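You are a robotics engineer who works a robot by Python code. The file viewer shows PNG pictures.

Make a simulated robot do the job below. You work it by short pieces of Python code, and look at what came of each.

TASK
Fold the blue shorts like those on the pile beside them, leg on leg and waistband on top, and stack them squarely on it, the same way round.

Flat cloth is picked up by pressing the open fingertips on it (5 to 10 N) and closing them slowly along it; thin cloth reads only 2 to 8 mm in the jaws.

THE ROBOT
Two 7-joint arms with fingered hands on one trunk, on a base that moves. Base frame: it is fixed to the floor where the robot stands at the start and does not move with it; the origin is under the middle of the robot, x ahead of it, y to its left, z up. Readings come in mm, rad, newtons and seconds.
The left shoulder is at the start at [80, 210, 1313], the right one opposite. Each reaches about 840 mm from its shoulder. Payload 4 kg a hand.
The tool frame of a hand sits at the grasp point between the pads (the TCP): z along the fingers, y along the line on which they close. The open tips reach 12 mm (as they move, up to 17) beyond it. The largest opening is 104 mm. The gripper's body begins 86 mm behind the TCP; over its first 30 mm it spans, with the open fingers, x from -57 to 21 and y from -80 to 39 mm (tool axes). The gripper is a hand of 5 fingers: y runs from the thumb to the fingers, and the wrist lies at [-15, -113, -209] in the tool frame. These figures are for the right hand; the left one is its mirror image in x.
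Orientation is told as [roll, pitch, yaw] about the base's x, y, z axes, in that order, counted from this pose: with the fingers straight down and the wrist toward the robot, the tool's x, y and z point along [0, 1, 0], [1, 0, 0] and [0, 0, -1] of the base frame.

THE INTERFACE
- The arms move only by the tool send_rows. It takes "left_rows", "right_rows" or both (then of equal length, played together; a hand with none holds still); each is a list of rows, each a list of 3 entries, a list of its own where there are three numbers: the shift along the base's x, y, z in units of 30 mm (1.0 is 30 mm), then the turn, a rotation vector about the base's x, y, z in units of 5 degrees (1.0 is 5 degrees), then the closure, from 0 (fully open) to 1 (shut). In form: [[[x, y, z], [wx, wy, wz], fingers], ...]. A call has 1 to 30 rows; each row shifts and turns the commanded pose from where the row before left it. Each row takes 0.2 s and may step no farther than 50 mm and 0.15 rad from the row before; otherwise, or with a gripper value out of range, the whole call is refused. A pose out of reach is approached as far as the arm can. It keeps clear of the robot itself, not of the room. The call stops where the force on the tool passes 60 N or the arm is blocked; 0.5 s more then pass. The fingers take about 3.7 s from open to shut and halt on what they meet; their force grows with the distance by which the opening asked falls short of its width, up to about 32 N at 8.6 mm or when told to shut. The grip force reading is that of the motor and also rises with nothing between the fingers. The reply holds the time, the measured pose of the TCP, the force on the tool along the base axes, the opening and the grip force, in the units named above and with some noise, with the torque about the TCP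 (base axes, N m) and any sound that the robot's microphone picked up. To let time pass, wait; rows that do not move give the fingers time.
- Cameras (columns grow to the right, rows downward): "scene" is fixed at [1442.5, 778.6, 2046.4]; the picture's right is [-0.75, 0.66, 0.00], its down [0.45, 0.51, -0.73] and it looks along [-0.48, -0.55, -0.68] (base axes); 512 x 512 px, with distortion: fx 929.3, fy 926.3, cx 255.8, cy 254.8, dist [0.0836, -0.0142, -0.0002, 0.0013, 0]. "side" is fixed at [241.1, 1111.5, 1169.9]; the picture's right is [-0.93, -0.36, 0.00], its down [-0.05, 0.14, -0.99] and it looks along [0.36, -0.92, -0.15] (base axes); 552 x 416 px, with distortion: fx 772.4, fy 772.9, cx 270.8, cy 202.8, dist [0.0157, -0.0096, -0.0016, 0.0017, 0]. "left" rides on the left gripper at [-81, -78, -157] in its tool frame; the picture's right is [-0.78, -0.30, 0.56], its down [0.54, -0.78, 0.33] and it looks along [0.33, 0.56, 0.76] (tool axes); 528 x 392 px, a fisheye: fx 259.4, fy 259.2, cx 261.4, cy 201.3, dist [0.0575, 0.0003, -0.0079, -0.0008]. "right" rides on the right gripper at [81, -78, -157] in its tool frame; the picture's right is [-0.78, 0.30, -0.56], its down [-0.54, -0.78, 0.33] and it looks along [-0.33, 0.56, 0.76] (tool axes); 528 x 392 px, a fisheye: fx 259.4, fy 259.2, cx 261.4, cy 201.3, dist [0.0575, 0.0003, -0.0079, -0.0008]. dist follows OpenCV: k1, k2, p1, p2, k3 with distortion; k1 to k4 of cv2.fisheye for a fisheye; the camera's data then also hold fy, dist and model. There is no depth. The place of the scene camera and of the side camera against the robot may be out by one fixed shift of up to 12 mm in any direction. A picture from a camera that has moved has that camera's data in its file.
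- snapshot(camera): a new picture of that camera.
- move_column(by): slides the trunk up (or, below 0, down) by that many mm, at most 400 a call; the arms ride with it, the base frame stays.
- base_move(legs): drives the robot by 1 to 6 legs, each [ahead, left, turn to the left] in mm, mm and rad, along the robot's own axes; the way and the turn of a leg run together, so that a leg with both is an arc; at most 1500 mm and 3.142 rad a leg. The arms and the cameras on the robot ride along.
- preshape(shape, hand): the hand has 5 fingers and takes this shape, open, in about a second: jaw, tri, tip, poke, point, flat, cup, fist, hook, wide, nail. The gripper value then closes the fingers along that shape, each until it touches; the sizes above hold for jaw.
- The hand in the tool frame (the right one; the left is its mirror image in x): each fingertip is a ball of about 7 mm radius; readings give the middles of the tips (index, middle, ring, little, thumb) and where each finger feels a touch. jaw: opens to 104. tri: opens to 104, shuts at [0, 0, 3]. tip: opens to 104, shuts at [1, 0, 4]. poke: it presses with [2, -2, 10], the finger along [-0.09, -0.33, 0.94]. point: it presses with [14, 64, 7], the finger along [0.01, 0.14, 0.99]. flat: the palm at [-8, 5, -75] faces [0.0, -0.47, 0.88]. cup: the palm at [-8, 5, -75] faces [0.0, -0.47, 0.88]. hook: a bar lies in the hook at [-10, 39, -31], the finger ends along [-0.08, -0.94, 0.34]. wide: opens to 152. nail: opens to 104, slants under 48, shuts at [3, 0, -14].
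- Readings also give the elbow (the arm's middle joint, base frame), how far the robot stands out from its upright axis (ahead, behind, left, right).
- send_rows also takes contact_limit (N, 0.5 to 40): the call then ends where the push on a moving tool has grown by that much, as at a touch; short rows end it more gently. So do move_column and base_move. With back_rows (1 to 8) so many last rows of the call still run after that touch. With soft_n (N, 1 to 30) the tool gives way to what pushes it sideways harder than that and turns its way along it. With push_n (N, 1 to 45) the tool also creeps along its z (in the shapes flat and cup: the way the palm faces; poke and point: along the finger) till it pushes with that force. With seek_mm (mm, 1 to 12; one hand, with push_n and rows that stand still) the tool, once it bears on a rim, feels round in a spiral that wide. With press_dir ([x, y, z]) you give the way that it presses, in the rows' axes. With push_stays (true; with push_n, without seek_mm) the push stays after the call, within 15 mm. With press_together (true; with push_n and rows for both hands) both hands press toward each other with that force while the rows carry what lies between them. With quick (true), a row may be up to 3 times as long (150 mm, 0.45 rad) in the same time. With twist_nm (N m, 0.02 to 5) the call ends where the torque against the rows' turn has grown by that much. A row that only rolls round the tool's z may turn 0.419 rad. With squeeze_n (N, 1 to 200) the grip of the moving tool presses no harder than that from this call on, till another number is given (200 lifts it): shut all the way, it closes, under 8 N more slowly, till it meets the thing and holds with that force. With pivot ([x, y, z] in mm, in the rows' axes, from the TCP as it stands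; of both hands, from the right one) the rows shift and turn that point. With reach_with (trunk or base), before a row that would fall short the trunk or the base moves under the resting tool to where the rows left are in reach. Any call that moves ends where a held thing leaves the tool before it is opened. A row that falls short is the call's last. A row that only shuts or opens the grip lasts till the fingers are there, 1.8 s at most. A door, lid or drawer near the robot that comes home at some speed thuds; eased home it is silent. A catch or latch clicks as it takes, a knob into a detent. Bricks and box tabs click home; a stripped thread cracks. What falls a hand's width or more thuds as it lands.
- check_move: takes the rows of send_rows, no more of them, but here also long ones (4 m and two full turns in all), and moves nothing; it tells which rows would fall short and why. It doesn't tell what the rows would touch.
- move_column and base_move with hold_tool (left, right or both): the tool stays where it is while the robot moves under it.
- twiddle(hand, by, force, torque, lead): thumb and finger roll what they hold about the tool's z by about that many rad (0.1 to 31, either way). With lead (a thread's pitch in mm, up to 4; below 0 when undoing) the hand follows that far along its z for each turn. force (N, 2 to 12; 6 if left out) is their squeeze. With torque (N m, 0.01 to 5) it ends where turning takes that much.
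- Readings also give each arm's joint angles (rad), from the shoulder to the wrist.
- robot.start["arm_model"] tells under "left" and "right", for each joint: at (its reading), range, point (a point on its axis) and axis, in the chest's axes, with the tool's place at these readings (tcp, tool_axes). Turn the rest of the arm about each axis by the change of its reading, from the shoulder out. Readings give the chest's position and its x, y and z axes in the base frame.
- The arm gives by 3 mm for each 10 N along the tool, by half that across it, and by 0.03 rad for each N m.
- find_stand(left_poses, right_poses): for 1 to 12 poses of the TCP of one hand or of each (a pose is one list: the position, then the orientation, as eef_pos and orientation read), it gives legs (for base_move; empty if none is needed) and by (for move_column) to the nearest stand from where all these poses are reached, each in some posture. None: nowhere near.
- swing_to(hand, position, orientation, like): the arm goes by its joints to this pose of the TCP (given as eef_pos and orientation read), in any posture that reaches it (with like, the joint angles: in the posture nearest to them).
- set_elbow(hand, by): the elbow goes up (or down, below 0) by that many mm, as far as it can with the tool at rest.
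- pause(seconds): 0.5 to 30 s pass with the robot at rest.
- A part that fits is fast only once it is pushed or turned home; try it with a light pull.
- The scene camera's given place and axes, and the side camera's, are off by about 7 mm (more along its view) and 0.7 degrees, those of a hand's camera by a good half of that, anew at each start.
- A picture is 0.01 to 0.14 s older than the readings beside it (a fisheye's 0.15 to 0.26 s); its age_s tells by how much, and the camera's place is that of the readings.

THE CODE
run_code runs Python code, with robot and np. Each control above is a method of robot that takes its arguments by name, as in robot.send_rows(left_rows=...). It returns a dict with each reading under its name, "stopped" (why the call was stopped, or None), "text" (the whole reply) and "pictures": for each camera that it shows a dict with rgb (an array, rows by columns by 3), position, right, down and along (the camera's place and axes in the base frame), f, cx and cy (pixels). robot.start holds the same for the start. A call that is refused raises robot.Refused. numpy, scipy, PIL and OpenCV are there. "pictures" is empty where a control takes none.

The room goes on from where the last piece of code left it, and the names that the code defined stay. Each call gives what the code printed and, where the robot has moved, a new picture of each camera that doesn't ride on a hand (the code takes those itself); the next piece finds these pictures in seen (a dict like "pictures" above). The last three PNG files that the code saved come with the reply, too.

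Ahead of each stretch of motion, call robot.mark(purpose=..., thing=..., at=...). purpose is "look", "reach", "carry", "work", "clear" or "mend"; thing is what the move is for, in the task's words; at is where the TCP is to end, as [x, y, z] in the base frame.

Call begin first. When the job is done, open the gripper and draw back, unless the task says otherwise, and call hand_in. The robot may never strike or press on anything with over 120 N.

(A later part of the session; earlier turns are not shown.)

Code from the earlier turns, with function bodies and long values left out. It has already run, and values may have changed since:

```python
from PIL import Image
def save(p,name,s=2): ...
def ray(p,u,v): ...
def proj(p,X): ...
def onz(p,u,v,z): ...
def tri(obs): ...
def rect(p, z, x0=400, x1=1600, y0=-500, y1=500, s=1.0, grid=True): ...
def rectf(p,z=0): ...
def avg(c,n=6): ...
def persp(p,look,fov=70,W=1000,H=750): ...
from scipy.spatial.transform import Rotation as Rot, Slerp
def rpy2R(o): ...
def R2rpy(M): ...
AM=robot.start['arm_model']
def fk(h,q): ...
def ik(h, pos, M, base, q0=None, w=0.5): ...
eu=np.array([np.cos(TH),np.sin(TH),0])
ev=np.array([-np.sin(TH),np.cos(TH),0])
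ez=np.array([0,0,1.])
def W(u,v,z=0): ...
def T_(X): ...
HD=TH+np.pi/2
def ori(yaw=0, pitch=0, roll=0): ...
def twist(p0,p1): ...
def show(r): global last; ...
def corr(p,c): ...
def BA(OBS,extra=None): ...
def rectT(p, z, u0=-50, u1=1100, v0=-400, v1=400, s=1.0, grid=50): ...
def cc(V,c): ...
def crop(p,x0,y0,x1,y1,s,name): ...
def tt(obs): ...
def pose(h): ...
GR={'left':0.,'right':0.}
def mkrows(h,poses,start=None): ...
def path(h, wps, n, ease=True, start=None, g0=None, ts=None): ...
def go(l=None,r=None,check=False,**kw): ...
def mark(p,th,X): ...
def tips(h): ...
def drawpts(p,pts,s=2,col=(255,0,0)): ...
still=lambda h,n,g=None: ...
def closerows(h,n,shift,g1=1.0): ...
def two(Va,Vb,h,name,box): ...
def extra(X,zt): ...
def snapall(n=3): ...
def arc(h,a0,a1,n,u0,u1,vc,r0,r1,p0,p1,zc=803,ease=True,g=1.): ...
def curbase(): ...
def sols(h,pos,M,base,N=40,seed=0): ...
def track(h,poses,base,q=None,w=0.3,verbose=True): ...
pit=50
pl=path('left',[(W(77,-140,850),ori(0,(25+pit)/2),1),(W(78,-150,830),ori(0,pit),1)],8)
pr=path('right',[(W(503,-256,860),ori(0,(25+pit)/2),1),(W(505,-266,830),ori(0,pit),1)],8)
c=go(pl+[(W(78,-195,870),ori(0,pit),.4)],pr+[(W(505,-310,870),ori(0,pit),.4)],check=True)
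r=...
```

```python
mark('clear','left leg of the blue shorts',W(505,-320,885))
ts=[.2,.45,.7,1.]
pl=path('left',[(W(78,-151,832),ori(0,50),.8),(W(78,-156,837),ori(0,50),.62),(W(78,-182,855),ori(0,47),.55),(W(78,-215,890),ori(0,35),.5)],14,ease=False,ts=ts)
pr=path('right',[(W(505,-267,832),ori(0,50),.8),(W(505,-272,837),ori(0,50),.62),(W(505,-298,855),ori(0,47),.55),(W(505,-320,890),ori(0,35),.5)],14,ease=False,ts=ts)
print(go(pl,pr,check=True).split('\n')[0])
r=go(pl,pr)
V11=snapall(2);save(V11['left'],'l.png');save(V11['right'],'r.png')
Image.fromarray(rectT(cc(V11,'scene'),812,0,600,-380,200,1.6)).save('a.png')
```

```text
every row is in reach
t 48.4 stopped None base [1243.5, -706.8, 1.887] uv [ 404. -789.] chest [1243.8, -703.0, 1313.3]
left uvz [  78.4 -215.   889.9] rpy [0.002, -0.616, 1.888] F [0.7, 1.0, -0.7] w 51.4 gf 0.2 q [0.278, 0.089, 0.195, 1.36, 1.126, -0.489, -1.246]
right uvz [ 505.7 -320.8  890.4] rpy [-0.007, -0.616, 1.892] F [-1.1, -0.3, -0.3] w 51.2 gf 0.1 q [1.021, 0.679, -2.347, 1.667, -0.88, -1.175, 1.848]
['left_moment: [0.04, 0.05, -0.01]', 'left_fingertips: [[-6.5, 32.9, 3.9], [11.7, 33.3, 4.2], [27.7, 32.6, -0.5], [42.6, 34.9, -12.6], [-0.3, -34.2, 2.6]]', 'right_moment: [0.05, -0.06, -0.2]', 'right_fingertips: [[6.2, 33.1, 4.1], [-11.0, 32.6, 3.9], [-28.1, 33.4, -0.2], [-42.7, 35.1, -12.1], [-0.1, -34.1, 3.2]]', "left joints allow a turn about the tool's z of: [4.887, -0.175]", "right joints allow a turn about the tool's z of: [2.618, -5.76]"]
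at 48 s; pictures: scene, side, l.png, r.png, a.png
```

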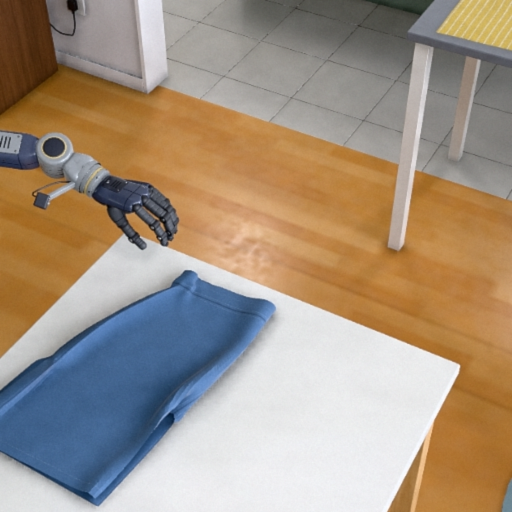

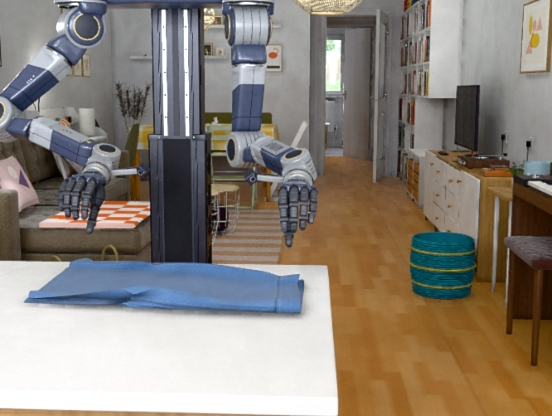

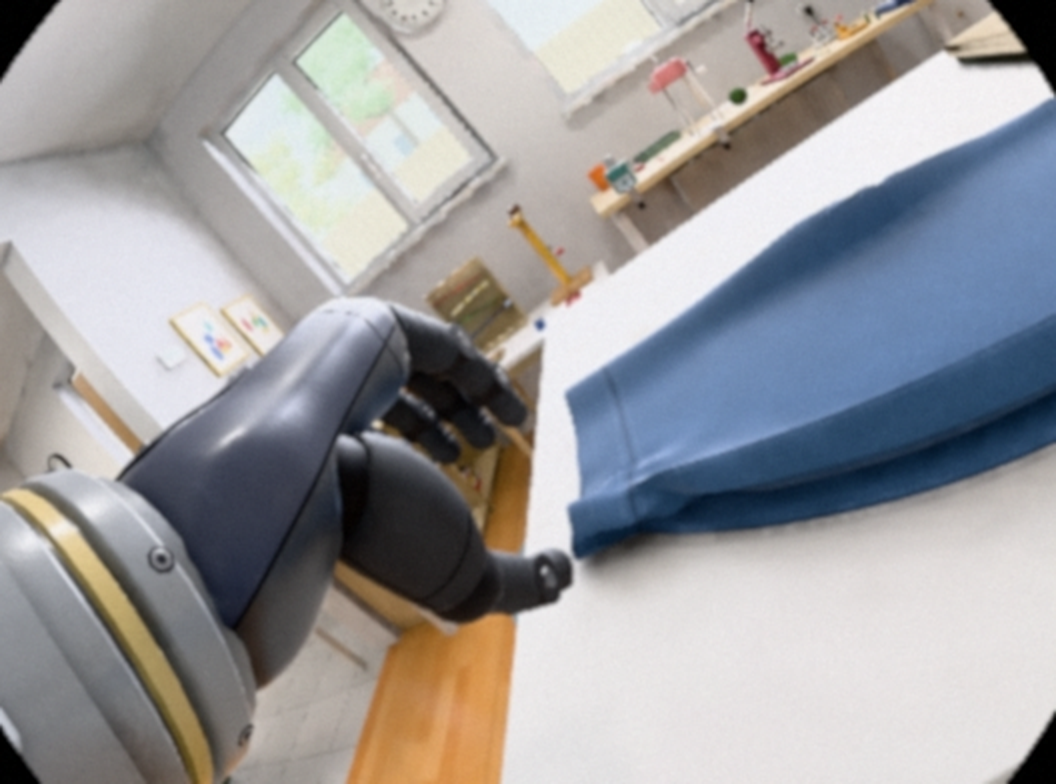

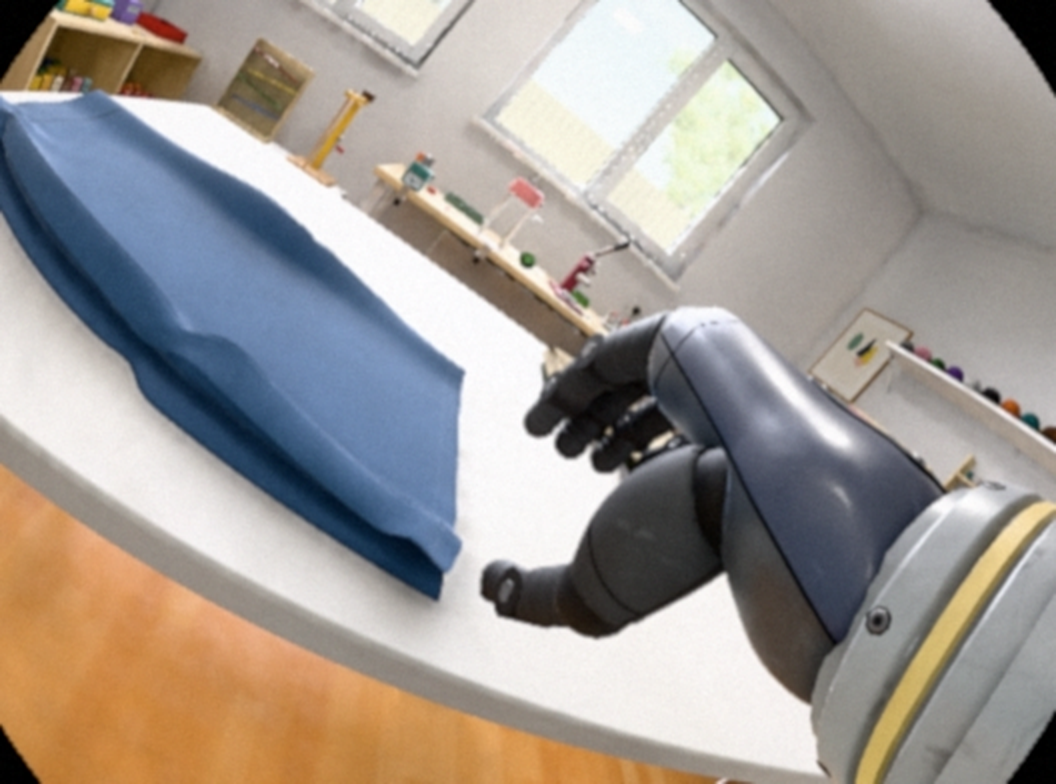

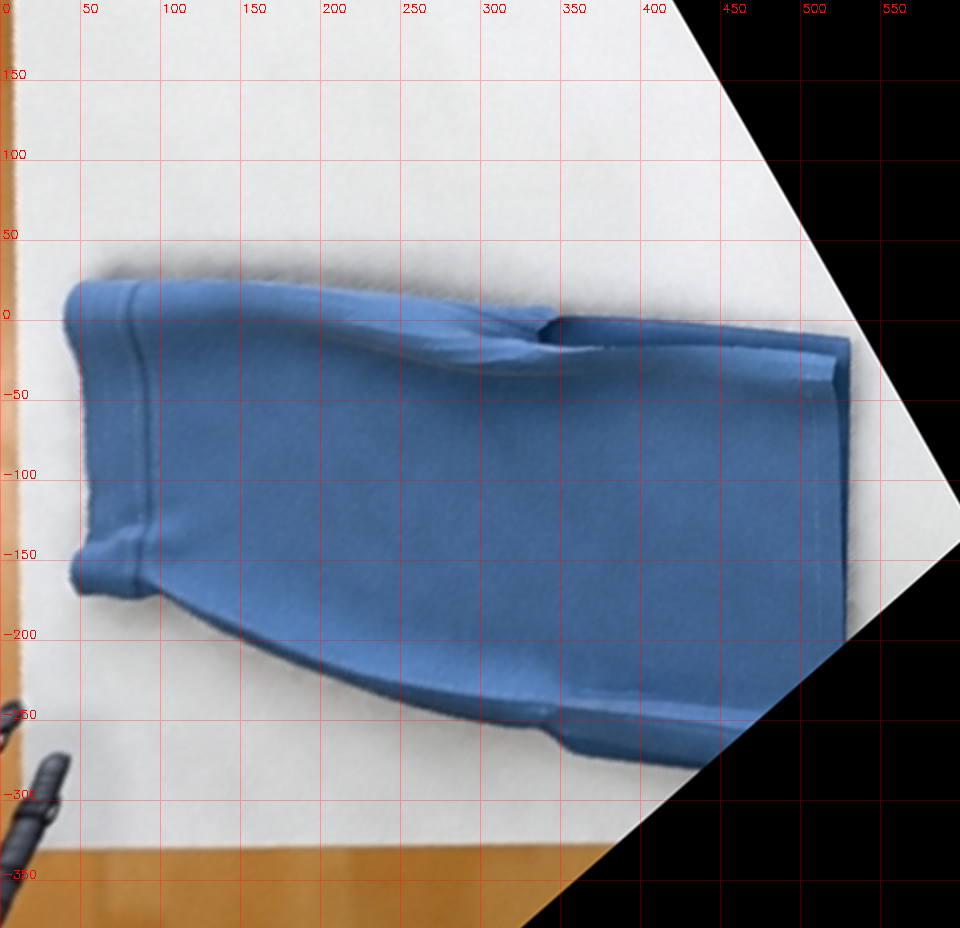

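```python
V11=snapall(6)
crop(V11['side'],10,240,320,330,4,'a.png')
Image.fromarray(persp(cc(V11,'right'),W(400,-230,810),75,1100,700)).save('b.png')
Image.fromarray(persp(cc(V11,'left'),W(180,-170,810),80,1100,700)).save('c.png')
```

```text
at 48 s; pictures: a.png, b.png, c.png
```

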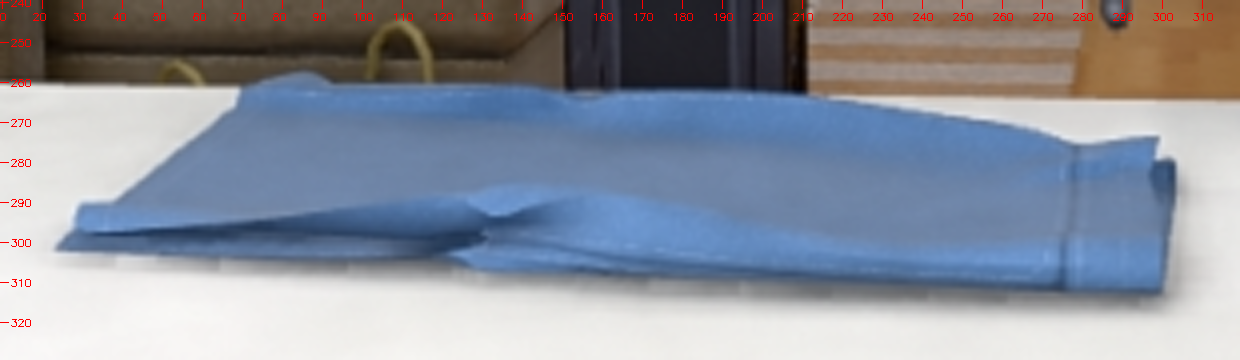

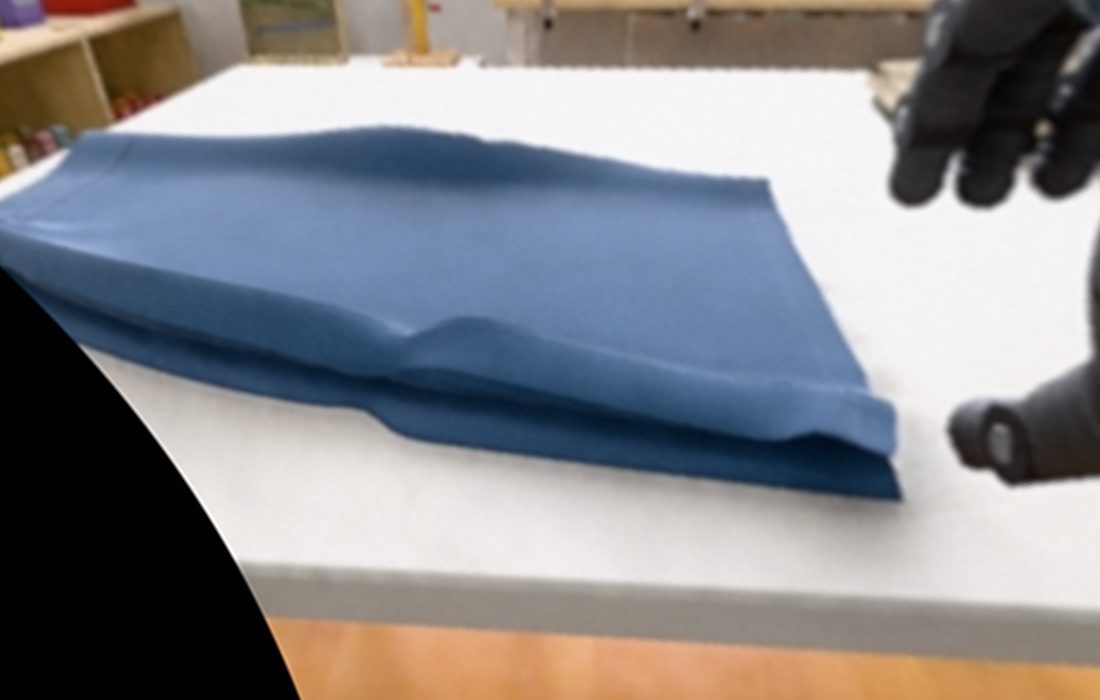

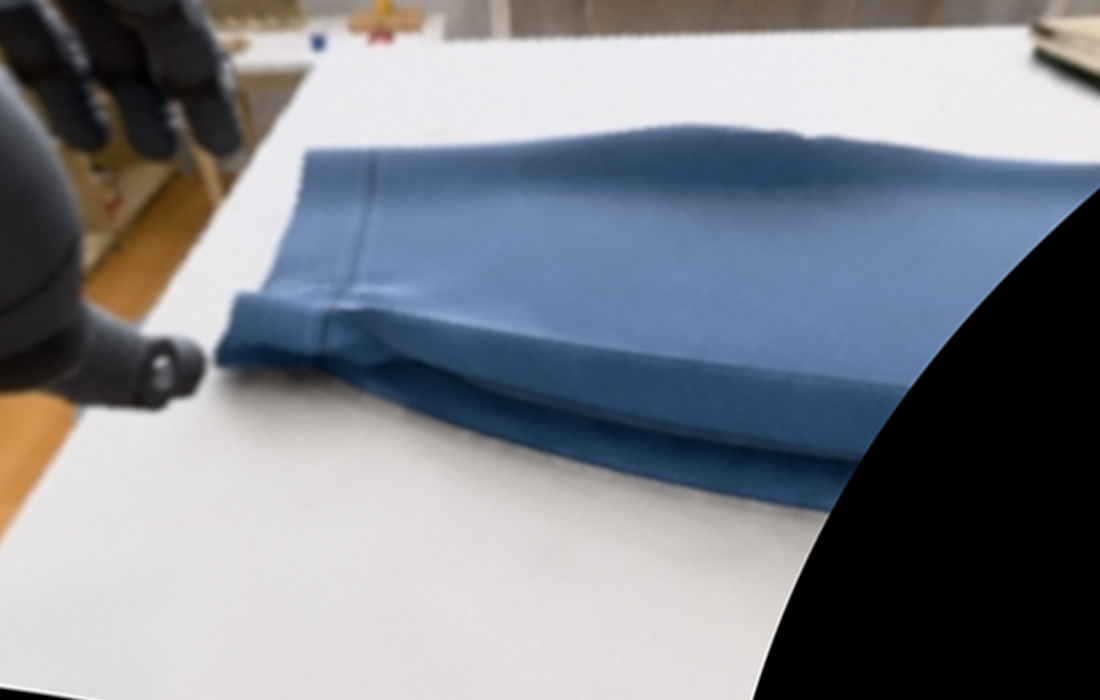

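```python
def virt(poses,bu,bv,dh,cz):
    # express poses for a base at (bu,bv,HD+dh,cz) as poses for the base where it stands now
    b=last['robot x, y, heading'];czn=last['chest position'][2]
    Rz=Rot.from_euler('z',b[2]-(HD+np.radians(dh))).as_matrix();B=W(bu,bv,0);Bn=np.array([b[0],b[1],0])
    return [(Bn+Rz@(p-B)+(czn-cz)*ez,Rz@M,g) for p,M,g in poses]
def fold2(h,v,yaw,sg,tilt=40,n=8,H=200):
    out=[(W(62,v,860),ori(yaw,0),.5),(W(62,v,815),ori(yaw,0),.5)]
    for t in np.linspace(0,1,n+1)[1:]:
        a=t*np.radians(172);out.append((W(320-243*np.cos(a),v,815+H*np.sin(a)),ori(yaw,sg*tilt*t),1))
    out.append((W(610,v,880),ori(yaw,sg*tilt*.8),.5))
    return out
import itertools,time
t0=time.time();res=[]
for lv,rv in((-140,0),(0,-140)):
  for bu,bv,cz in itertools.product((330,400,470),(-480,-540,-600),(1313,1200)):
    l=virt(fold2('left',lv,-90,-1,25),bu,bv,0,cz);r_=virt(fold2('right',rv,90,1),bu,bv,0,cz)
    try: c=go(l,r_,check=True).split('left fingertips')[0].strip()
    except Exception as e: c=str(e)
    import re
    print(lv,bu,bv,cz,'|',' / '.join(re.sub(r'; another.*|; with reach.*','',x)[:130] for x in c.split('\n')))
print(time.time()-t0)
```

```text
-140 330 -480 1313 | right hand would fall short: row 1, 2, 10 (row 1: joint 4 at its end (1 is at the shoulder); short by 3.0 mm and 0.017 rad
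-140 330 -480 1200 | every row is in reach
-140 330 -540 1313 | right hand would fall short: row 1, 2, 3, 10, 11 (row 1: joint 4 at its end (1 is at the shoulder); short by 35.0 mm and 0.157 rad
-140 330 -540 1200 | right hand would fall short: row 1, 2 (row 1: joint 4 at its end (1 is at the shoulder); short by 10.0 mm and 0.035 rad
-140 330 -600 1313 | left hand would fall short: row 10, 11 (row 10: joint 4 at its end (1 is at the shoulder); short by 33.0 mm and 0.017 rad; the las / right hand would fall short: row 1, 2, 3, 4, 9, 10, 11 (row 1: joint 3, 4 at its end (1 is at the shoulder); short by 67.0 mm and 
-140 330 -600 1200 | left hand would fall short: row 11 (row 11: joint 4 at its end (1 is at the shoulder); short by 19.0 mm and 0.017 rad; the last po / right hand would fall short: row 1, 2, 3, 4, 10, 11 (row 1: joint 4 at its end (1 is at the shoulder); short by 44.0 mm and 0.175 
-140 400 -480 1313 | right hand would fall short: row 1, 2, 3 (row 1: joint 4 at its end (1 is at the shoulder); short by 40.0 mm and 0.157 rad
-140 400 -480 1200 | right hand would fall short: row 1, 2 (row 1: joint 4 at its end (1 is at the shoulder); short by 13.0 mm and 0.052 rad
-140 400 -540 1313 | right hand would fall short: row 1, 2, 3, 4, 10, 11 (row 1: joint 4 at its end (1 is at the shoulder); short by 72.0 mm and 0.262 
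-140 400 -540 1200 | right hand would fall short: row 1, 2, 3 (row 1: joint 4 at its end (1 is at the shoulder); short by 45.0 mm and 0.175 rad
-140 400 -600 1313 | right hand would fall short: row 1, 2, 3, 4, 5, 9, 10, 11 (row 1: joint 4 at its end (1 is at the shoulder); short by 104.0 mm and
-140 400 -600 1200 | right hand would fall short: row 1, 2, 3, 4, 10, 11 (row 1: joint 4 at its end (1 is at the shoulder); short by 79.0 mm and 0.279 
-140 470 -480 1313 | right hand would fall short: row 1, 2, 3, 4 (row 1: joint 4 at its end (1 is at the shoulder); short by 86.0 mm and 0.279 rad
-140 470 -480 1200 | right hand would fall short: row 1, 2, 3 (row 1: joint 4 at its end (1 is at the shoulder); short by 57.0 mm and 0.192 rad
-140 470 -540 1313 | right hand would fall short: row 1, 2, 3, 4, 5, 10 (row 1: joint 4 at its end (1 is at the shoulder); short by 116.0 mm and 0.384 
-140 470 -540 1200 | right hand would fall short: row 1, 2, 3, 4 (row 1: joint 4 at its end (1 is at the shoulder); short by 88.0 mm and 0.279 rad
-140 470 -600 1313 | right hand would fall short: row 1, 2, 3, 4, 5, 6, 9, 10, 11 (row 1: joint 4 at its end (1 is at the shoulder); short by 147.0 mm 
-140 470 -600 1200 | right hand would fall short: row 1, 2, 3, 4, 5, 10 (row 1: joint 4 at its end (1 is at the shoulder); short by 121.0 mm and 0.384 
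0 330 -480 1313 | left hand would fall short: row 10, 11 (row 10: joint 4 at its end (1 is at the shoulder); short by 53.0 mm and 0.052 rad; no clea
0 330 -480 1200 | left hand would fall short: row 10, 11 (row 10: joint 4 at its end (1 is at the shoulder); short by 7.0 mm and 0.0 rad; no clear p
0 330 -540 1313 | left hand would fall short: row 9, 10, 11 (row 9: joint 4 at its end (1 is at the shoulder); short by 42.0 mm and 0.035 rad; no cl
0 330 -540 1200 | left hand would fall short: row 9, 10, 11 (row 9: joint 4 at its end (1 is at the shoulder); short by 16.0 mm and 0.017 rad; no cl
0 330 -600 1313 | left hand would fall short: row 1, 2, 3, 8, 9, 10, 11 (row 1: joint 4 at its end (1 is at the shoulder); short by 4.0 mm and 0.07  / right hand would fall short: row 2 (row 2: joint 4 at its end (1 is at the shoulder); short by 22.0 mm and 0.0 rad
0 330 -600 1200 | left hand would fall short: row 8, 9, 10, 11 (row 8: joint 4 at its end (1 is at the shoulder); short by 32.0 mm and 0.017 rad; no
0 400 -480 1313 | every row is in reach
0 400 -480 1200 | every row is in reach
0 400 -540 1313 | left hand would fall short: row 2, 10, 11 (row 2: joint 4 at its end (1 is at the shoulder); short by 6.0 mm and 0.0 rad; no clear / right hand would fall short: row 2 (row 2: joint 4 at its end (1 is at the shoulder); short by 46.0 mm and 0.0 rad
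0 400 -540 1200 | left hand would fall short: row 11 (row 11: joint 4 at its end (1 is at the shoulder); short by 63.0 mm and 0.07 rad; no clear pos
0 400 -600 1313 | left hand would fall short: row 1, 2, 3, 9, 10, 11 (row 1: joint 4 at its end (1 is at the shoulder); short by 7.0 mm and 0.262 ra / right hand would fall short: row 1, 2, 3 (row 1: joint 4 at its end (1 is at the shoulder); short by 31.0 mm and 0.122 rad
0 400 -600 1200 | left hand would fall short: row 2, 9, 10, 11 (row 2: joint 4 at its end (1 is at the shoulder); short by 34.0 mm and 0.0 rad; no c / right hand would fall short: row 2 (row 2: joint 4 at its end (1 is at the shoulder); short by 46.0 mm and 0.0 rad
0 470 -480 1313 | right hand would fall short: row 1, 2, 3 (row 1: joint 4 at its end (1 is at the shoulder); short by 23.0 mm and 0.07 rad
0 470 -480 1200 | every row is in reach
0 470 -540 1313 | left hand would fall short: row 1, 2, 3 (row 1: joint 4 at its end (1 is at the shoulder); short by 9.0 mm and 0.14 rad / right hand would fall short: row 1, 2, 3 (row 1: joint 4 at its end (1 is at the shoulder); short by 49.0 mm and 0.157 rad
0 470 -540 1200 | right hand would fall short: row 1, 2, 3 (row 1: joint 4 at its end (1 is at the shoulder); short by 18.0 mm and 0.052 rad
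0 470 -600 1313 | left hand would fall short: row 1, 2, 3, 4, 9, 10, 11 (row 1: joint 4 at its end (1 is at the shoulder); short by 25.0 mm and 0.43 / right hand would fall short: row 1, 2, 3, 4 (row 1: joint 4 at its end (1 is at the shoulder); short by 76.0 mm and 0.244 rad
0 470 -600 1200 | left hand would fall short: row 1, 2, 3, 10, 11 (row 1: joint 4 at its end (1 is at the shoulder); short by 17.0 mm and 0.227 rad; / right hand would fall short: row 1, 2, 3 (row 1: joint 4 at its end (1 is at the shoulder); short by 47.0 mm and 0.157 rad
76.17773914337158
at 48 s; pictures: scene, side
```

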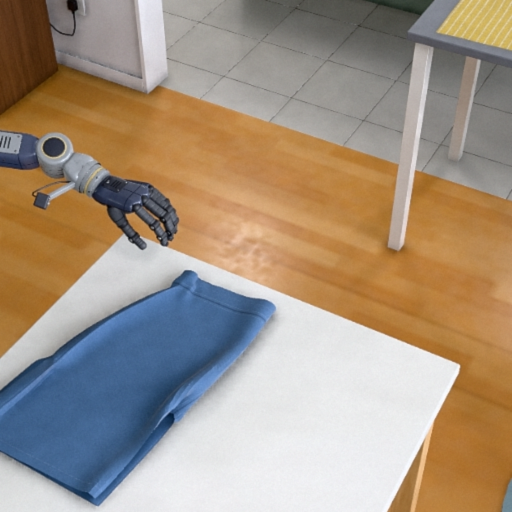

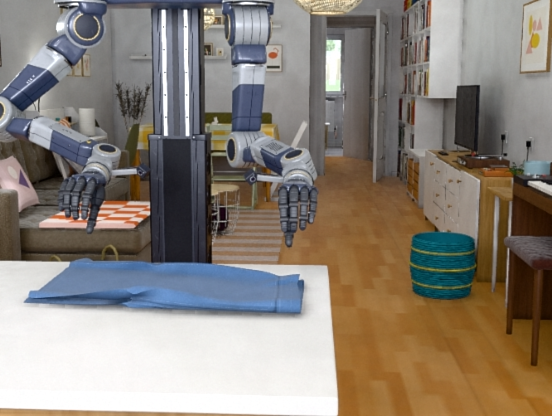

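```python
mark('reach','waistband of the blue shorts',W(66,-145,850))
b=last['robot x, y, heading'];r=robot.base_move(legs=[twist(b,[*W(400,-470)[:2],HD])]);show(r)
V12=snapall(3)
Image.fromarray(rectT(cc(V12,'scene'),812,0,600,-380,200,1.6)).save('a.png')
Image.fromarray(rectT(cc(V12,'right'),812,0,600,-380,200,1.6)).save('b.png')
pl=path('left',[(W(72,40,895),ori(-55,15),.52),(W(70,-3,855),ori(-90,5.5),.52)],20)
pr=path('right',[(W(300,-110,915),ori(55,12),.52),(W(100,-143,885),ori(88,-2),.52),(W(66,-145,855),ori(90,-3),.52)],20)
print(go(pl,pr,check=True))
l=fold2('left',-3,-90,-1,25)[1:];r_=fold2('right',-145,90,1)[1:]
print(go(pl+l,pr+r_,check=True))
```

```text
t 51.2 stopped None base [1140.3, -407.7, 1.89] uv [ 400. -472.] chest [1141.0, -401.1, 1313.3]
left uvz [ 76.3 104.7 889.6] rpy [-0.002, -0.611, 1.888] F [1.2, -1.3, 0.4] w 51.4 gf 0.0 q [0.278, 0.093, 0.195, 1.36, 1.108, -0.494, -1.227]
right uvz [503.4  -2.4 889.7] rpy [-0.007, -0.614, 1.89] F [0.2, 0.1, 0.9] w 51.2 gf 0.1 q [1.019, 0.677, -2.346, 1.667, -0.88, -1.175, 1.848]
every row is in reach
left fingertips at the last pose, as now bent (base frame): [[713.0, -62.0, 854.0], [707.0, -46.0, 854.0], [702.0, -30.0, 858.0], [698.0, -16.0, 871.0], [647.0, -78.0, 849.0]]
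right fingertips at the last pose, as now bent (base frame): [[691.0, -218.0, 850.0], [686.0, -202.0, 850.0], [680.0, -186.0, 854.0], [673.0, -173.0, 866.0], [753.0, -192.0, 854.0]]
every row is in reach
left fingertips at the last pose, as now bent (base frame): [[1222.0, 106.0, 865.0], [1217.0, 122.0, 865.0], [1213.0, 139.0, 869.0], [1214.0, 155.0, 880.0], [1161.0, 92.0, 889.0]]
right fingertips at the last pose, as now bent (base frame): [[1210.0, -47.0, 895.0], [1205.0, -31.0, 895.0], [1202.0, -14.0, 898.0], [1201.0, 2.0, 909.0], [1263.0, -23.0, 860.0]]
at 51 s; pictures: scene, side, a.png, b.png
```

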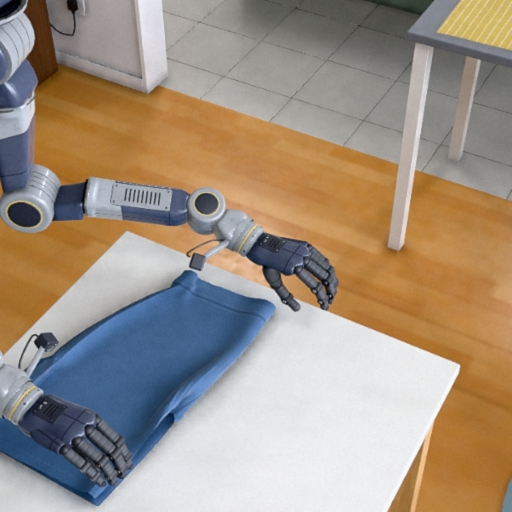

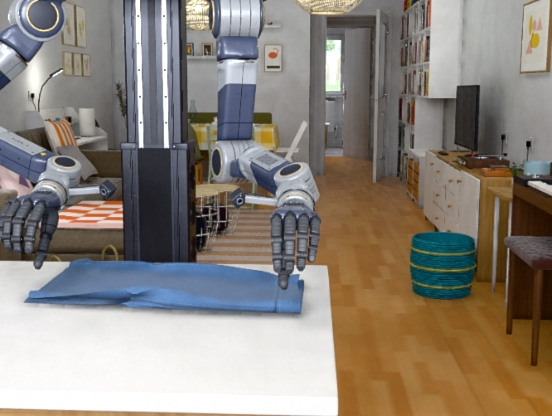

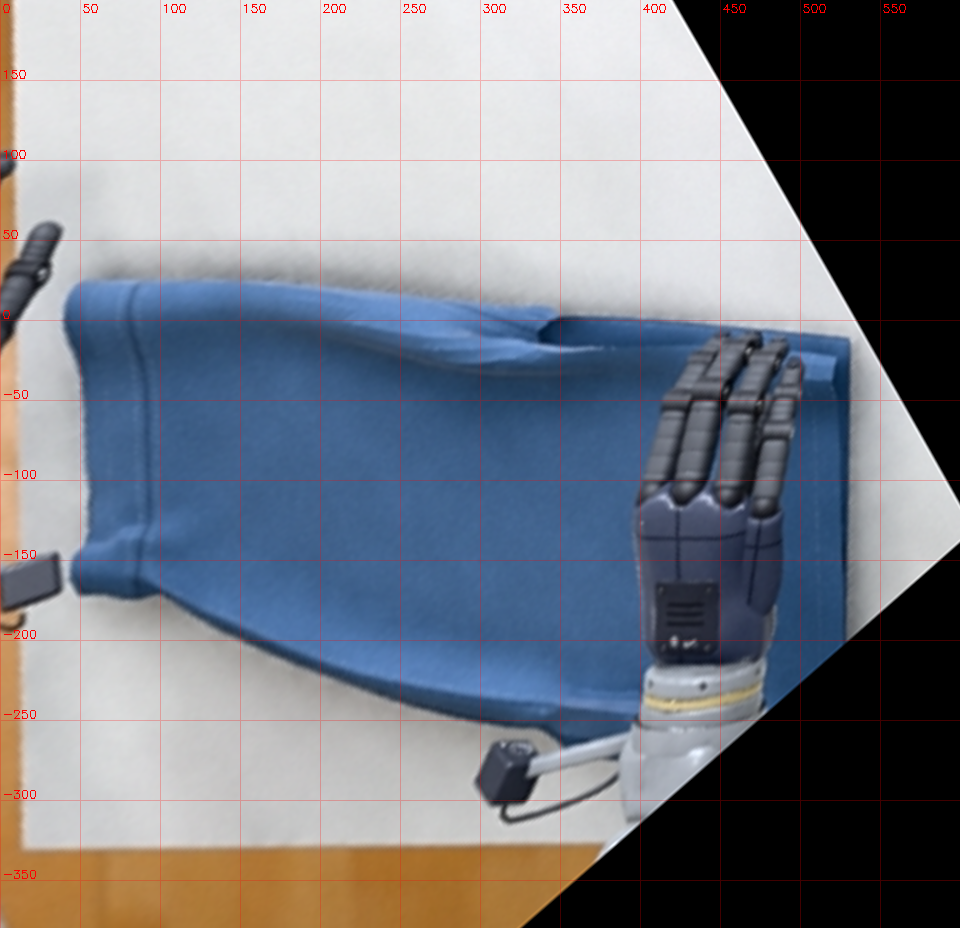

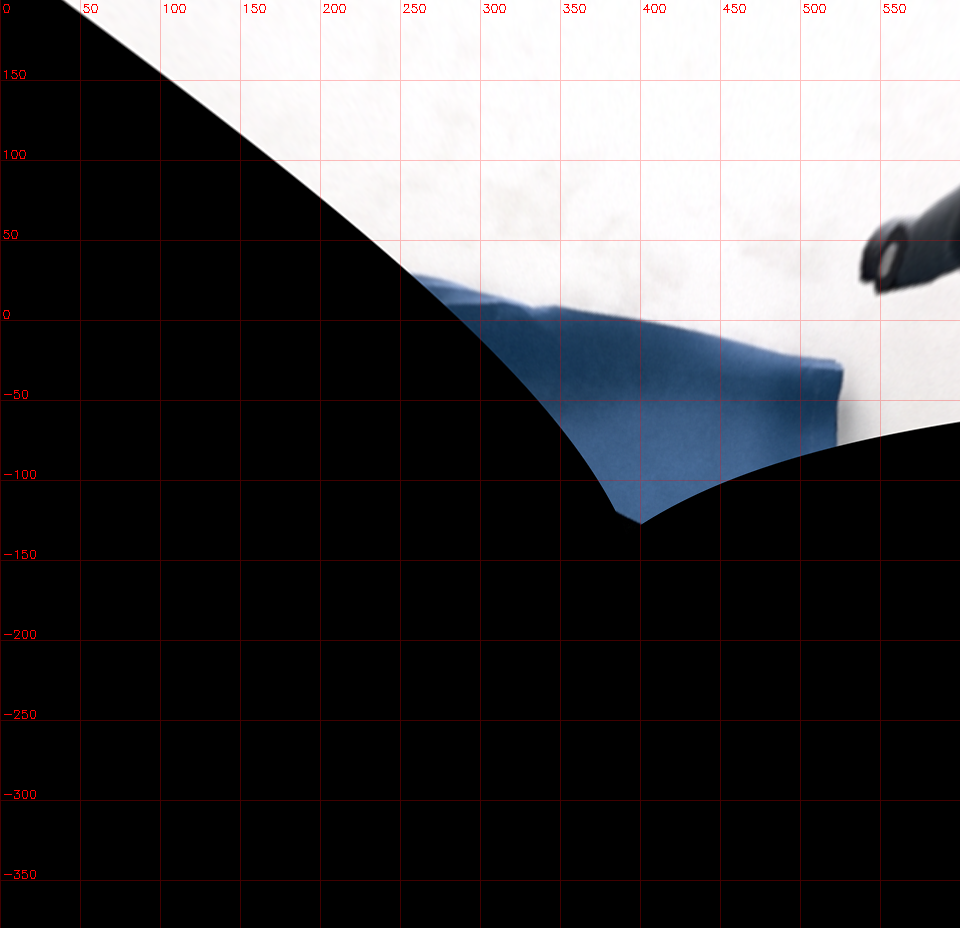

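```python
r=go(pl,pr)
V13=snapall(3)
for h,n in(('left','l'),('right','r')):
    tp=tips(h);print(tp);Image.fromarray(drawpts(cc(V13,h),[W(*t) for t in tp]+[W(t[0],t[1],803) for t in tp])).save(n+'.png')
Image.fromarray(np.hstack([rectT(cc(V13,h),808,-20,220,-230,80,2.5,25) for h in('left','right')])).save('a.png')
```

```text
t 56.3 stopped None base [1140.3, -407.7, 1.89] uv [ 400. -472.] chest [1138.8, -402.0, 1313.3]
left uvz [ 68.9  -3.3 855.1] rpy [0.0, -0.1, 0.321] F [0.0, -0.5, -1.8] w 50.2 gf 0.1 q [0.618, 0.679, -0.087, 0.784, 0.7, -1.841, -2.065]
right uvz [  65.9 -145.3  855.7] rpy [0.002, 0.047, -2.826] F [-0.2, 0.0, 1.6] w 50.0 gf 0.1 q [-0.752, 1.18, -1.812, 0.553, 1.798, -0.538, -0.389]
['left_moment: [0.01, -0.19, -0.05]', 'left_fingertips: [[-6.5, 31.8, 4.1], [10.5, 31.4, 3.7], [28.0, 32.3, -0.9], [43.2, 34.1, -12.2], [-0.8, -33.6, 3.4]]', 'right_moment: [0.0, -0.28, 0.03]', 'right_fingertips: [[5.8, 32.2, 3.8], [-10.7, 32.0, 3.6], [-28.1, 33.4, -0.2], [-42.7, 35.1, -12.1], [-0.4, -33.3, 3.6]]', "left joints allow a turn about the tool's z of: [1.222, -1.745]", "right joints allow a turn about the tool's z of: [0.0, -0.349]"]
[[100.9  -9.7 854.2]
 [100.4   7.3 854.6]
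 [100.9  24.8 859.2]
 [101.5  40.  870.6]
 [ 35.8  -4.1 848.4]]
[[  33.9 -151.   850.4]
 [  34.1 -134.5  850.6]
 [  32.6 -117.1  854.3]
 [  30.4 -102.5  866.1]
 [  99.3 -145.1  853.7]]
at 56 s; pictures: scene, side, l.png, r.png, a.png
```

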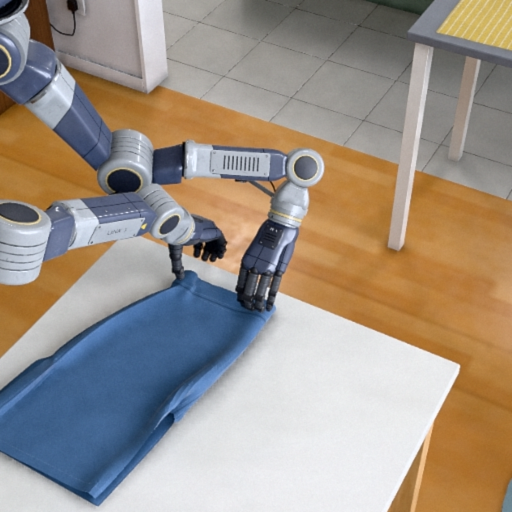

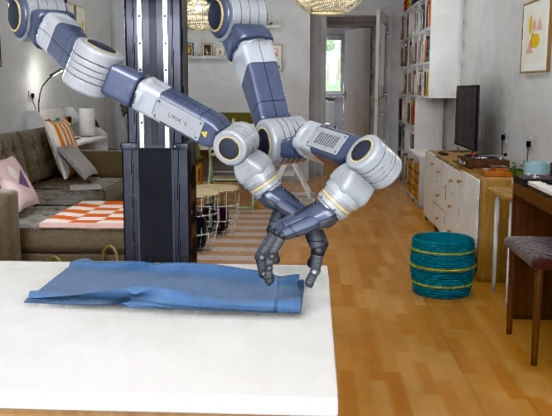

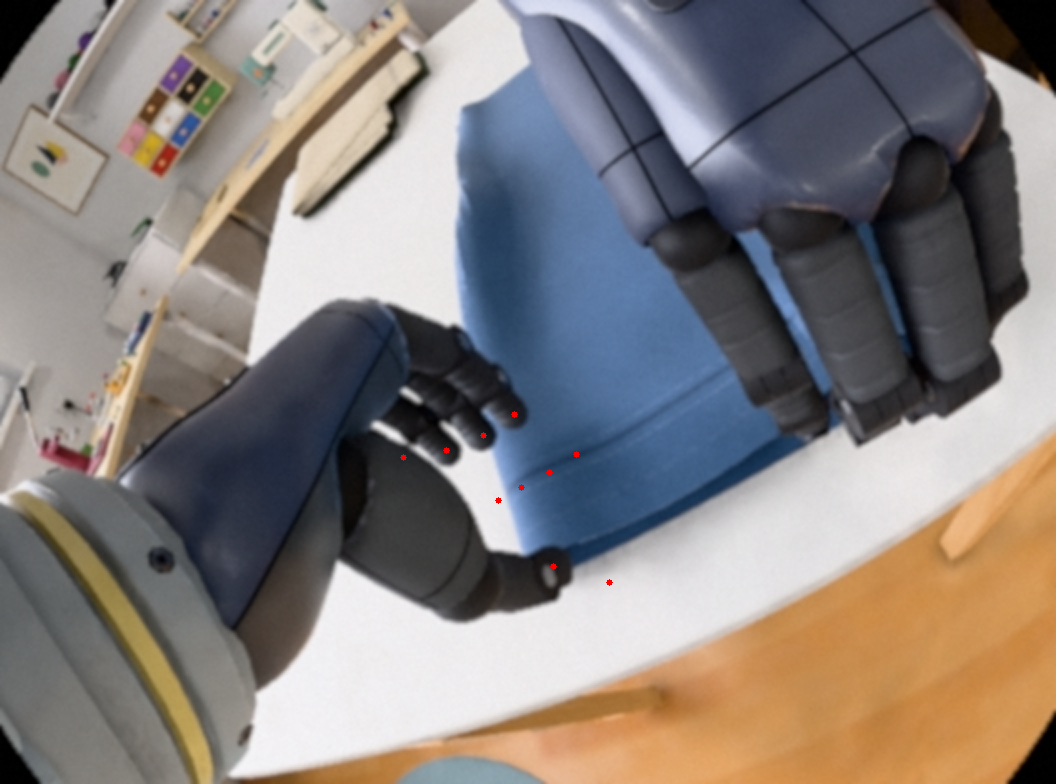

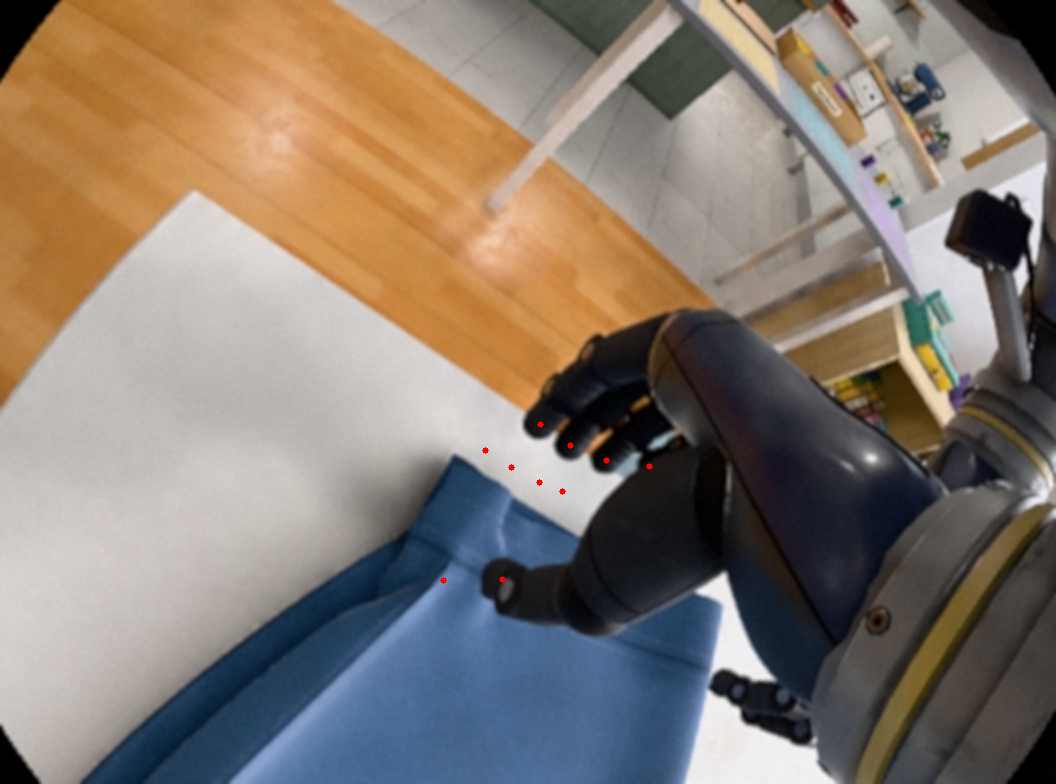

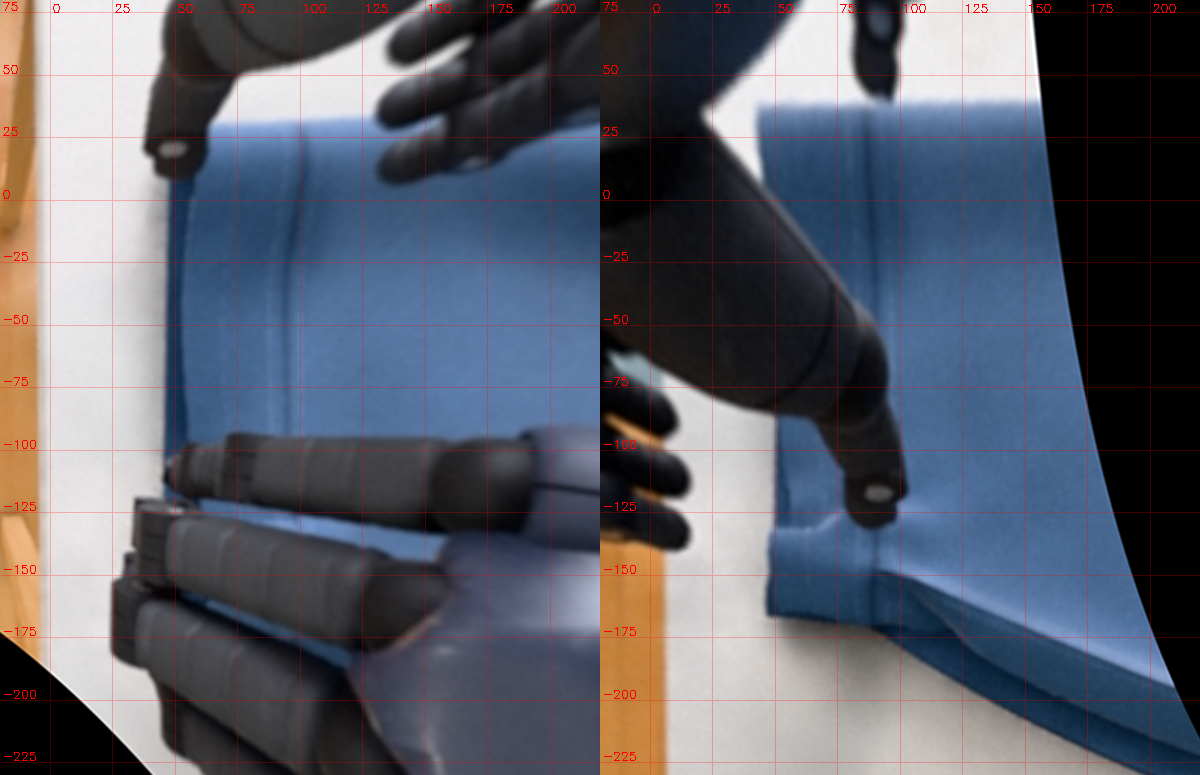

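```python
r=go(path('left',[(W(70,-4,820),ori(-90,5.5),.52)],4),path('right',[(W(66,-144,819),ori(90,-3.5),.52)],4))
r=robot.send_rows(left_rows=still('left',7),right_rows=still('right',7),push_n=7);show(r)
for h in('left','right'): print(h,tips(h),r[h+'_moment'],np.array(r[h+'_moment'])@ev,r[h+'_mean force'],r.get(h+'_touch'))
V14=snapall(2)
save(np.hstack([V14['left']['rgb'][140:360,170:380],V14['right']['rgb'][140:360,150:360]]),'l.png',3)
crop(V14['side'],200,220,340,330,7,'a.png')
```

```text
t 57.7 stopped None base [1140.3, -407.7, 1.89] uv [ 400. -472.] chest [1138.8, -402.1, 1313.3]
left uvz [ 69.8  -4.  820.3] rpy [0.0, -0.1, 0.321] F [-1.6, -0.3, 0.2] w 50.2 gf 0.1 q [0.614, 0.691, -0.094, 0.648, 0.689, -1.742, -2.142]
right uvz [  66.  -144.3  818.9] rpy [-0.002, 0.066, -2.82] F [1.8, -0.1, 2.6] w 50.0 gf 0.1 q [-0.866, 1.091, -1.688, 0.328, 1.864, -0.552, -0.593]
['left_moment: [0.04, -0.31, -0.07]', 'left_fingertips: [[-6.5, 31.8, 4.1], [10.5, 31.4, 3.7], [28.0, 32.3, -0.9], [43.2, 34.1, -12.2], [-0.8, -33.6, 3.4]]', 'right_moment: [-0.08, 0.05, 0.15]', 'right_fingertips: [[5.8, 32.2, 3.8], [-10.7, 32.0, 3.6], [-28.1, 33.4, -0.2], [-42.7, 35.1, -12.1], [-0.4, -33.3, 3.6]]', "left joints allow a turn about the tool's z of: [1.047, -1.745]", "right joints allow a turn about the tool's z of: [0.0, 0.0]"]
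t 59.6 stopped None base [1140.3, -407.7, 1.89] uv [ 400. -472.] chest [1140.8, -403.4, 1313.5]
left uvz [ 70.3  -4.  815.3] rpy [0.003, -0.087, 0.323] F [0.4, -1.1, 9.5] w 49.8 gf 0.0 q [0.611, 0.691, -0.098, 0.63, 0.684, -1.717, -2.147]
right uvz [  65.8 -144.3  813.6] rpy [-0.003, 0.061, -2.822] F [1.7, 1.0, 6.6] w 50.4 gf 0.0 q [-0.897, 1.073, -1.648, 0.267, 1.89, -0.553, -0.656]
left [[102.4 -10.3 814. ]
 [101.9   6.6 814.4]
 [102.3  24.1 819.1]
 [103.1  39.3 830.5]
 [ 37.7  -4.1 808.6]] [-0.11, 0.13, 0.05] 0.15796448224986204 [-0.06, -1.11, 5.1] [None, None, None, None, [-3.5, -36.9, 12.4]]
right [[  33.9 -150.1  807.8]
 [  34.1 -133.6  808.1]
 [  32.5 -116.2  811.8]
 [  30.  -101.6  823.7]
 [ 100.2 -144.6  812.6]] [-0.06, 0.12, -0.05] 0.13277060467507276 [1.01, 0.26, 3.69] [[9.6, 32.6, 11.9], [-7.3, 30.5, 11.8], None, None, None]
at 60 s; pictures: scene, side, l.png, a.png
```

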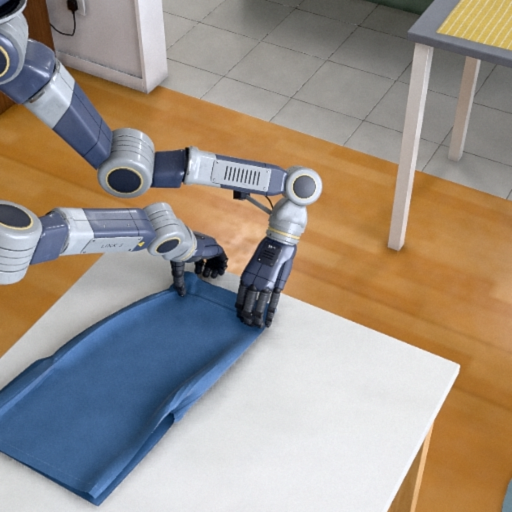

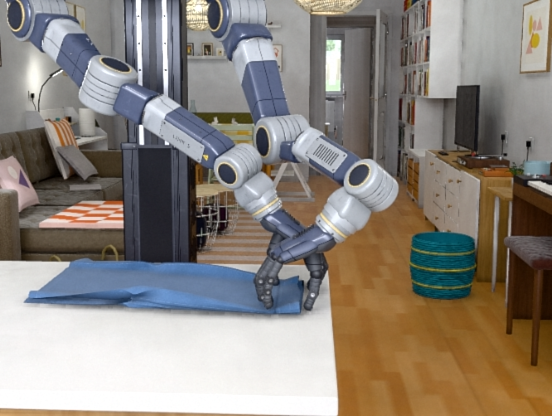

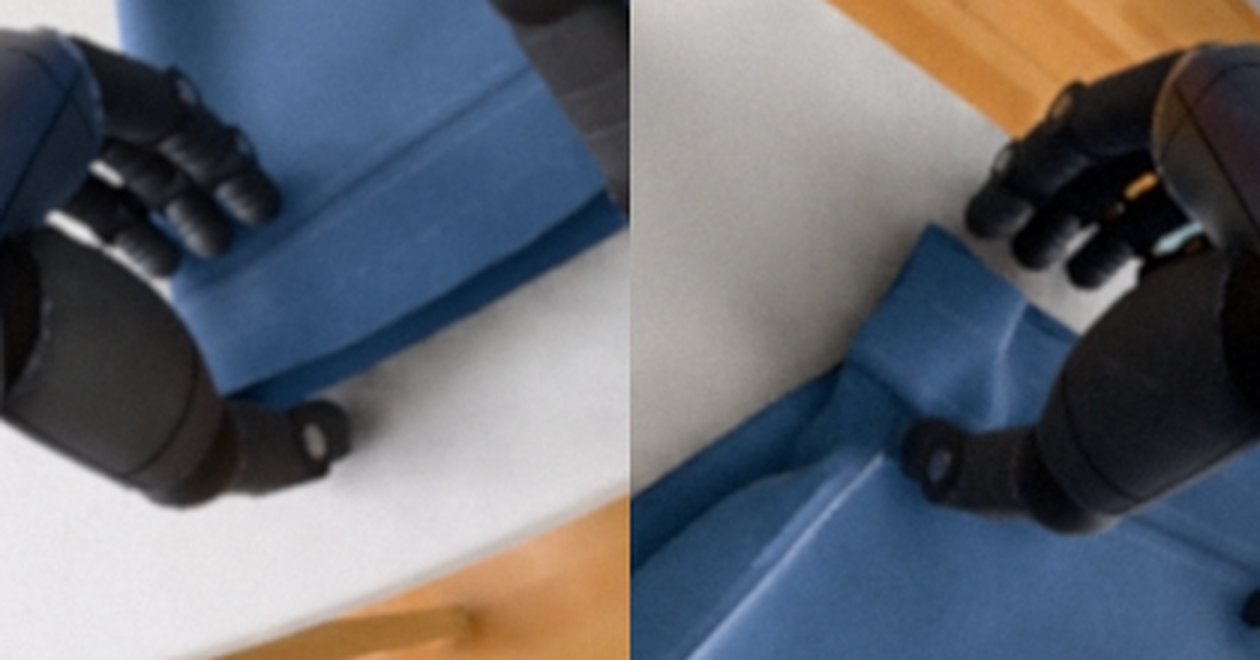

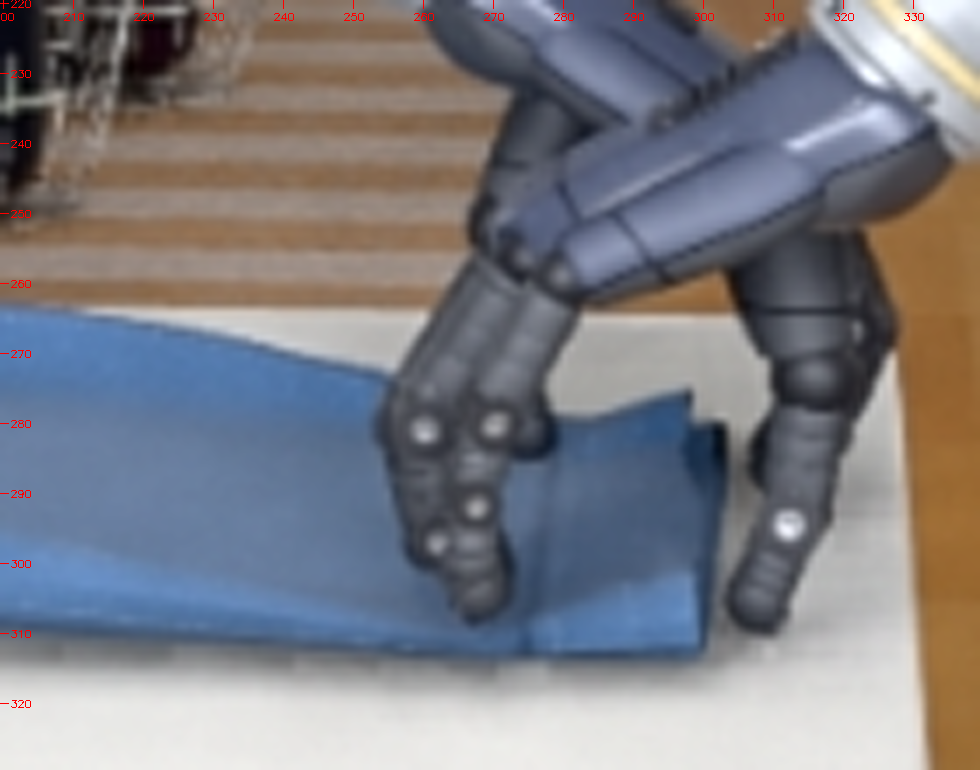

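```python
def closerows2(h,n,shift,rot,g1=1.0,nrot=3):
    g0=GR[h];rows=[]
    for i in range(n):
        rows.append([[float(x) for x in shift/n/30],[float(x) for x in (rot/nrot/5 if i<nrot else np.zeros(3))],float(g0+(g1-g0)*(i+1)/n)])
    return rows+still(h,3,g1)
mark('work','waistband of the blue shorts',W(92,-144,813))
# rotation about +v lowers the +u side
r=robot.send_rows(left_rows=closerows2('left',12,17*eu,2.0*ev),right_rows=closerows2('right',12,26*eu,1.5*ev),push_n=7);GR['left']=GR['right']=1.;show(r)
for h in('left','right'): print(h,tips(h),r[h+'_moment'],r[h+'_mean force'],r.get(h+'_touch'))
V15=snapall(2)
save(np.hstack([V15['left']['rgb'][140:360,170:380],V15['right']['rgb'][140:360,150:360]]),'l.png',3)
crop(V15['side'],200,220,340,330,7,'a.png')
Image.fromarray(rectT(cc(V15,'scene'),812,0,600,-380,200,1.6)).save('b.png')
```

```text
t 63.1 stopped None base [1140.3, -407.7, 1.89] uv [ 400. -472.] chest [1140.5, -403.2, 1313.4]
left uvz [ 87.6  -5.7 815.4] rpy [-0.002, -0.065, 0.319] F [0.4, -4.6, 10.3] w 6.6 gf 32.3 q [0.579, 0.637, -0.103, 0.726, 0.679, -1.723, -2.093]
right uvz [  90.9 -141.6  815.6] rpy [-0.007, 0.028, -2.824] F [-3.0, 3.1, 8.0] w 6.2 gf 31.7 q [-0.702, 1.077, -1.768, 0.55, 1.758, -0.466, -0.476]
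left [[ 99.3 -12.9 811.8]
 [ 99.9   5.9 813.6]
 [ 95.5  22.1 815.9]
 [ 96.   37.6 827.7]
 [ 87.9  -5.4 816. ]] [0.03, -0.42, -0.12] [0.02, -1.95, 8.27] None
right [[  77.  -147.5  811.4]
 [  79.2 -131.6  811.2]
 [  84.  -113.6  815. ]
 [  82.8  -99.5  828.4]
 [  91.  -142.2  816.1]] [-0.1, 0.08, -0.02] [-2.31, 1.49, 7.69] None
at 64 s; pictures: scene, side, l.png, a.png, b.png
```

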